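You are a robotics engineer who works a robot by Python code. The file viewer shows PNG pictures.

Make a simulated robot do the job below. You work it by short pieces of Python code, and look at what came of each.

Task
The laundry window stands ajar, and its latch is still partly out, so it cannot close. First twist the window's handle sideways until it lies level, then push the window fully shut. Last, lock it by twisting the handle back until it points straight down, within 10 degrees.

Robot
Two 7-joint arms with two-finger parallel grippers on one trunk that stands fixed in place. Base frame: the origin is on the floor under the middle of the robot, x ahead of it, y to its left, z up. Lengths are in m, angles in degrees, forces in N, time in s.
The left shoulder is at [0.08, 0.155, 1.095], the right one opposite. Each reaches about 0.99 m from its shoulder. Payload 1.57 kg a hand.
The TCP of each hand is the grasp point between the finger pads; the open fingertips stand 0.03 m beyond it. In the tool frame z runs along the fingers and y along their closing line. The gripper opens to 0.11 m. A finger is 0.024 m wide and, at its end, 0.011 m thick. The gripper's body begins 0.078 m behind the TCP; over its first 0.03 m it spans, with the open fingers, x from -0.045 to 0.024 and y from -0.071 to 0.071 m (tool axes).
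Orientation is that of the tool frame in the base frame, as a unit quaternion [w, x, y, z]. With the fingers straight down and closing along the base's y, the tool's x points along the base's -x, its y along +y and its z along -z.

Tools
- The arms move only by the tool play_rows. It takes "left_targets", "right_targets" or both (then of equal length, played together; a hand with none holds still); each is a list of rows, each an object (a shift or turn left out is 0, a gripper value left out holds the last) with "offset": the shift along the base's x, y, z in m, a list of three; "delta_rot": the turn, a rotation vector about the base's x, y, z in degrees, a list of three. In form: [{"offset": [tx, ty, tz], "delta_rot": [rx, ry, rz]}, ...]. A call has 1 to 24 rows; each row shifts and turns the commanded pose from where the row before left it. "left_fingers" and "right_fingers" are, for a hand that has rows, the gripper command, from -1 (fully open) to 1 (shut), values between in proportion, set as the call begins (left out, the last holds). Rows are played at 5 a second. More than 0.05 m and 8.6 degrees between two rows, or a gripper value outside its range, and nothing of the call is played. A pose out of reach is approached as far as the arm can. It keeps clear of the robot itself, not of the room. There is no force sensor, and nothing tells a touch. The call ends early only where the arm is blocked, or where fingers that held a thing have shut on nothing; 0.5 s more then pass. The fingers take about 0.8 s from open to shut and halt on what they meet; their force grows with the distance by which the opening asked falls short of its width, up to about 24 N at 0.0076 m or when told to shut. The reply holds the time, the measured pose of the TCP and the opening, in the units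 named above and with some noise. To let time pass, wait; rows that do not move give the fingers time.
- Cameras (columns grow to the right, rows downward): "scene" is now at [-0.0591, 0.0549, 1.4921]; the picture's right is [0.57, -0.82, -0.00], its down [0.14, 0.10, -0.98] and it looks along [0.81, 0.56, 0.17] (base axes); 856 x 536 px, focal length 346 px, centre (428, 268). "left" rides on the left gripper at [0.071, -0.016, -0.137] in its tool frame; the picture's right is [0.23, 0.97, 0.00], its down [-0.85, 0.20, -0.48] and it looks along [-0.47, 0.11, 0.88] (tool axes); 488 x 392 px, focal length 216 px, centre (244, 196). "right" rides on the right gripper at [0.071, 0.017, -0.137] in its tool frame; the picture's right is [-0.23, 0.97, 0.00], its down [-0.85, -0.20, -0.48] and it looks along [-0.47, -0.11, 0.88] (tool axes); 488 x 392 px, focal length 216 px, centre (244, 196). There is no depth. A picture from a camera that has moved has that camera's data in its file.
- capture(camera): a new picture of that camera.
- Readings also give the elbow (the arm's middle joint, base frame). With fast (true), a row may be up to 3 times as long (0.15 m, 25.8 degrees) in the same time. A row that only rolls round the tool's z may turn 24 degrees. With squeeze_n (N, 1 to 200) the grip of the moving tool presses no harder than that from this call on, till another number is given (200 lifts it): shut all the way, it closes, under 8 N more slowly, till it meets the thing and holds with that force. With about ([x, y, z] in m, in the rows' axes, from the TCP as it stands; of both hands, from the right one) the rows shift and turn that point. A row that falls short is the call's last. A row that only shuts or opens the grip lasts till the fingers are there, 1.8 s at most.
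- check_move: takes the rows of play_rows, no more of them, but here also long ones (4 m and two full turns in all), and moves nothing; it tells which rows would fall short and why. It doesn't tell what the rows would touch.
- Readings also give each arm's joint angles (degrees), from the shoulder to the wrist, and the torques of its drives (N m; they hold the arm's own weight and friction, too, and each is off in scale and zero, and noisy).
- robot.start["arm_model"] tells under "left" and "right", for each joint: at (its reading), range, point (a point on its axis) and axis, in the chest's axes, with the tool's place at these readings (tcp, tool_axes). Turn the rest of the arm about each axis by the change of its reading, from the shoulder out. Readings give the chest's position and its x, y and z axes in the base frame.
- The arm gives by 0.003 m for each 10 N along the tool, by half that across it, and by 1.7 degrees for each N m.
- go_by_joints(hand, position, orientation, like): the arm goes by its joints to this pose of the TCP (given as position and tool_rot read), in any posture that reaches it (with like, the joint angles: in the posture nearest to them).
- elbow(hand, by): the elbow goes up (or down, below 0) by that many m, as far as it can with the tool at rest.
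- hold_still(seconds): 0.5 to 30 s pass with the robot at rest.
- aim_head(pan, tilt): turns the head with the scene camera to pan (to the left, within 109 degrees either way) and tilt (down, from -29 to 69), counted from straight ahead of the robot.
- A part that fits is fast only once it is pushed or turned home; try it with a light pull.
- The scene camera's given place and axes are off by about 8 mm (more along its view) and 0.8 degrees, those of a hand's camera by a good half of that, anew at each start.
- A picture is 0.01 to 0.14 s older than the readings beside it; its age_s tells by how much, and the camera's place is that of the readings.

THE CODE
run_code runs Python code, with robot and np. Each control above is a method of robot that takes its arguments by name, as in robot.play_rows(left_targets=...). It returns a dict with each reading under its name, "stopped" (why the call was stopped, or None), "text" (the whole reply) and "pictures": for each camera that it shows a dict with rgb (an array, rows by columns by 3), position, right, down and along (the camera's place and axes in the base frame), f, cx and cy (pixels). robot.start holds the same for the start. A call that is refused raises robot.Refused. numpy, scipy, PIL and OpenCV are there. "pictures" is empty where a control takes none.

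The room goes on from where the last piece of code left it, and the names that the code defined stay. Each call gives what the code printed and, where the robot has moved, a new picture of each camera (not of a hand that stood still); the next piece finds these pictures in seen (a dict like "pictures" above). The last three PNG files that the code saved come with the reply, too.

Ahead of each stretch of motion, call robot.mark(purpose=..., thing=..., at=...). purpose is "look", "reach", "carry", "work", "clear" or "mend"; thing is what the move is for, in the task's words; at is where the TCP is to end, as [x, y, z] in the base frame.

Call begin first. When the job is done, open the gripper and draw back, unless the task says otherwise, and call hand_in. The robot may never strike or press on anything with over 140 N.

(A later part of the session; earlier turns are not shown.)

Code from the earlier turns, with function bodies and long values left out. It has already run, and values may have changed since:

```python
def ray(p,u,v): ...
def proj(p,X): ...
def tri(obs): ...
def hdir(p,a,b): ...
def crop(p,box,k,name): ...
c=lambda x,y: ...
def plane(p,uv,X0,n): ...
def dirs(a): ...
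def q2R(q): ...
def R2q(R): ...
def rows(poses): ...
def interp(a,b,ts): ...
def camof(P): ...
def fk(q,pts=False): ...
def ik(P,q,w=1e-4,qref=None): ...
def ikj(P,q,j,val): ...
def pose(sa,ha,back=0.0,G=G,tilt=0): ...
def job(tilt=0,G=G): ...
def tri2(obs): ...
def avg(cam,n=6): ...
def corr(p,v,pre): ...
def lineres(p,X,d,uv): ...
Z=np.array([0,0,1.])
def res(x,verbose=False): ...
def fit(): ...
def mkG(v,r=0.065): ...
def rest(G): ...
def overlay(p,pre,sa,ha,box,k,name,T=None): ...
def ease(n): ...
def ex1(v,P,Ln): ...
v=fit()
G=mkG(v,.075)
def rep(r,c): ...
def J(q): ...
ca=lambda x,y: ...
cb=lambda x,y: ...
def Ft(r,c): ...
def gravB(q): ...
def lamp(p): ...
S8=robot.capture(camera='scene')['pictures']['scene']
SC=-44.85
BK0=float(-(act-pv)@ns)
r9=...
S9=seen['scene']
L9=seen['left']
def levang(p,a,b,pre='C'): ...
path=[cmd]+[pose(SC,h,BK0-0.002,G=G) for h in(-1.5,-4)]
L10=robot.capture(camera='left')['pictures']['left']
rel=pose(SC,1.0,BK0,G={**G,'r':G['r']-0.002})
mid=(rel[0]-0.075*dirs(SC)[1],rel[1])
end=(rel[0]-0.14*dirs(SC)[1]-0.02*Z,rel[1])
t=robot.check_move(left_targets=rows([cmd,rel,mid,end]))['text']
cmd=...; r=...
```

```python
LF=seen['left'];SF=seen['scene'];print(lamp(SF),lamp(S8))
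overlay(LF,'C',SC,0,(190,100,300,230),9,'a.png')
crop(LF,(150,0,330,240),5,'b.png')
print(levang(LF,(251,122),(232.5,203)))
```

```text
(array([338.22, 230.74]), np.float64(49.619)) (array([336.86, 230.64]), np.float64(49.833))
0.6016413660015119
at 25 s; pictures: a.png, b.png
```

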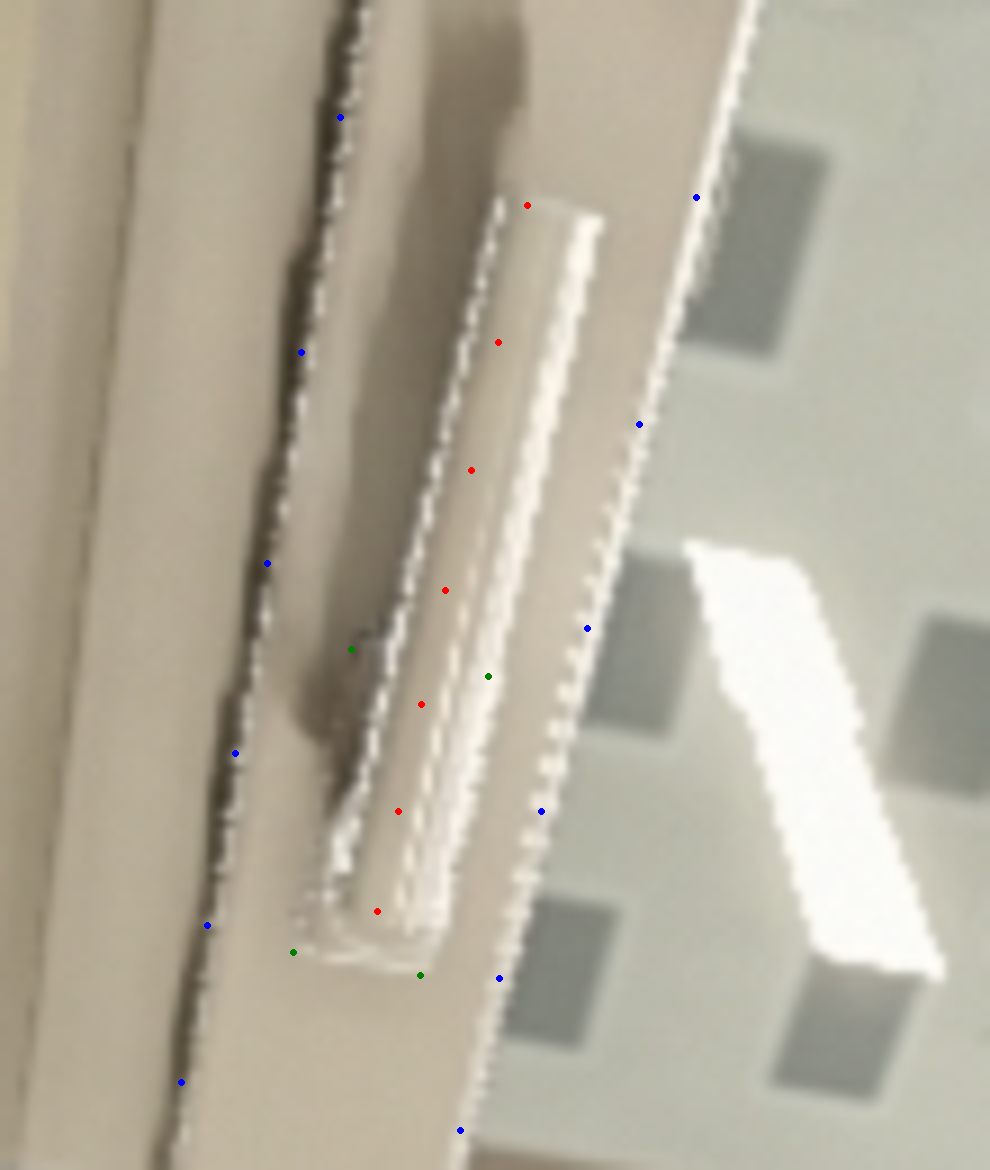

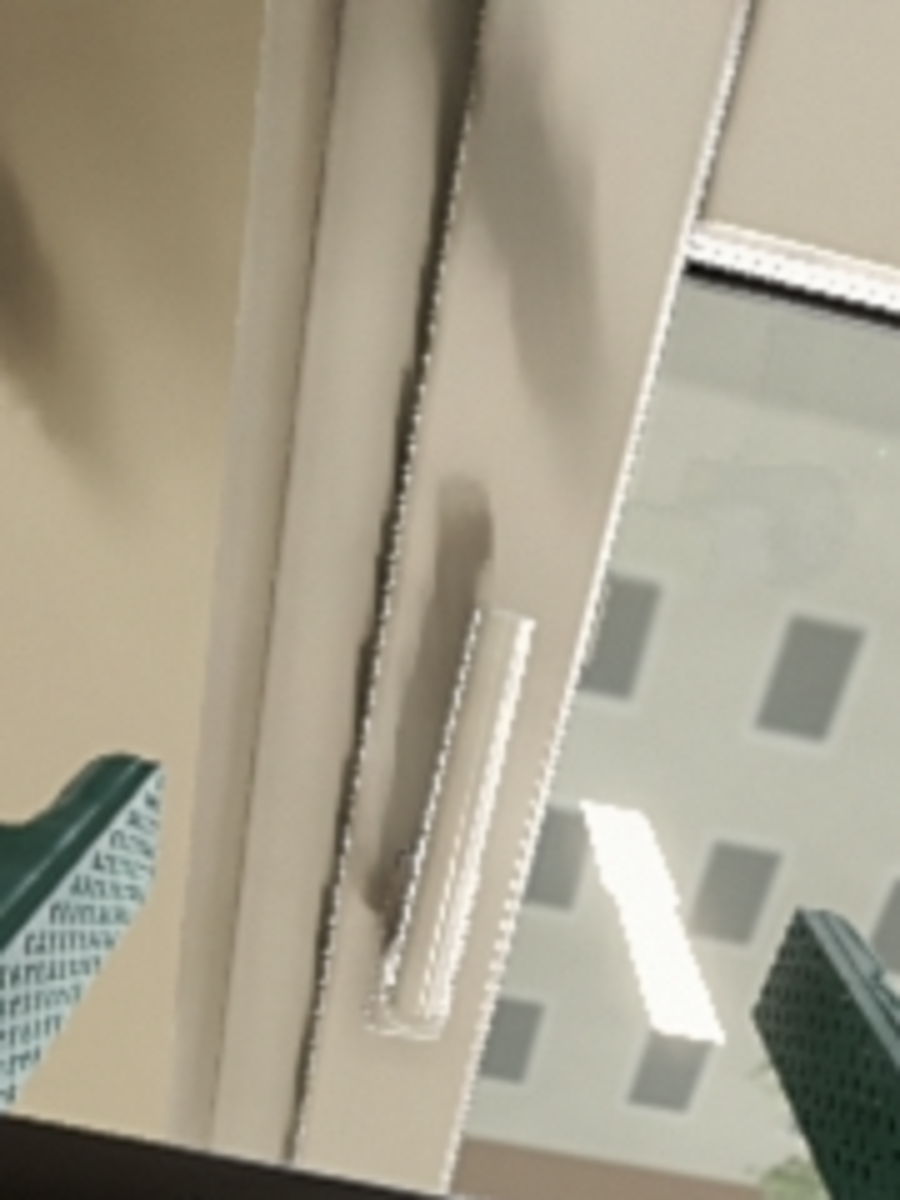

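Request:
hand_in()

```text
Handed in.
```

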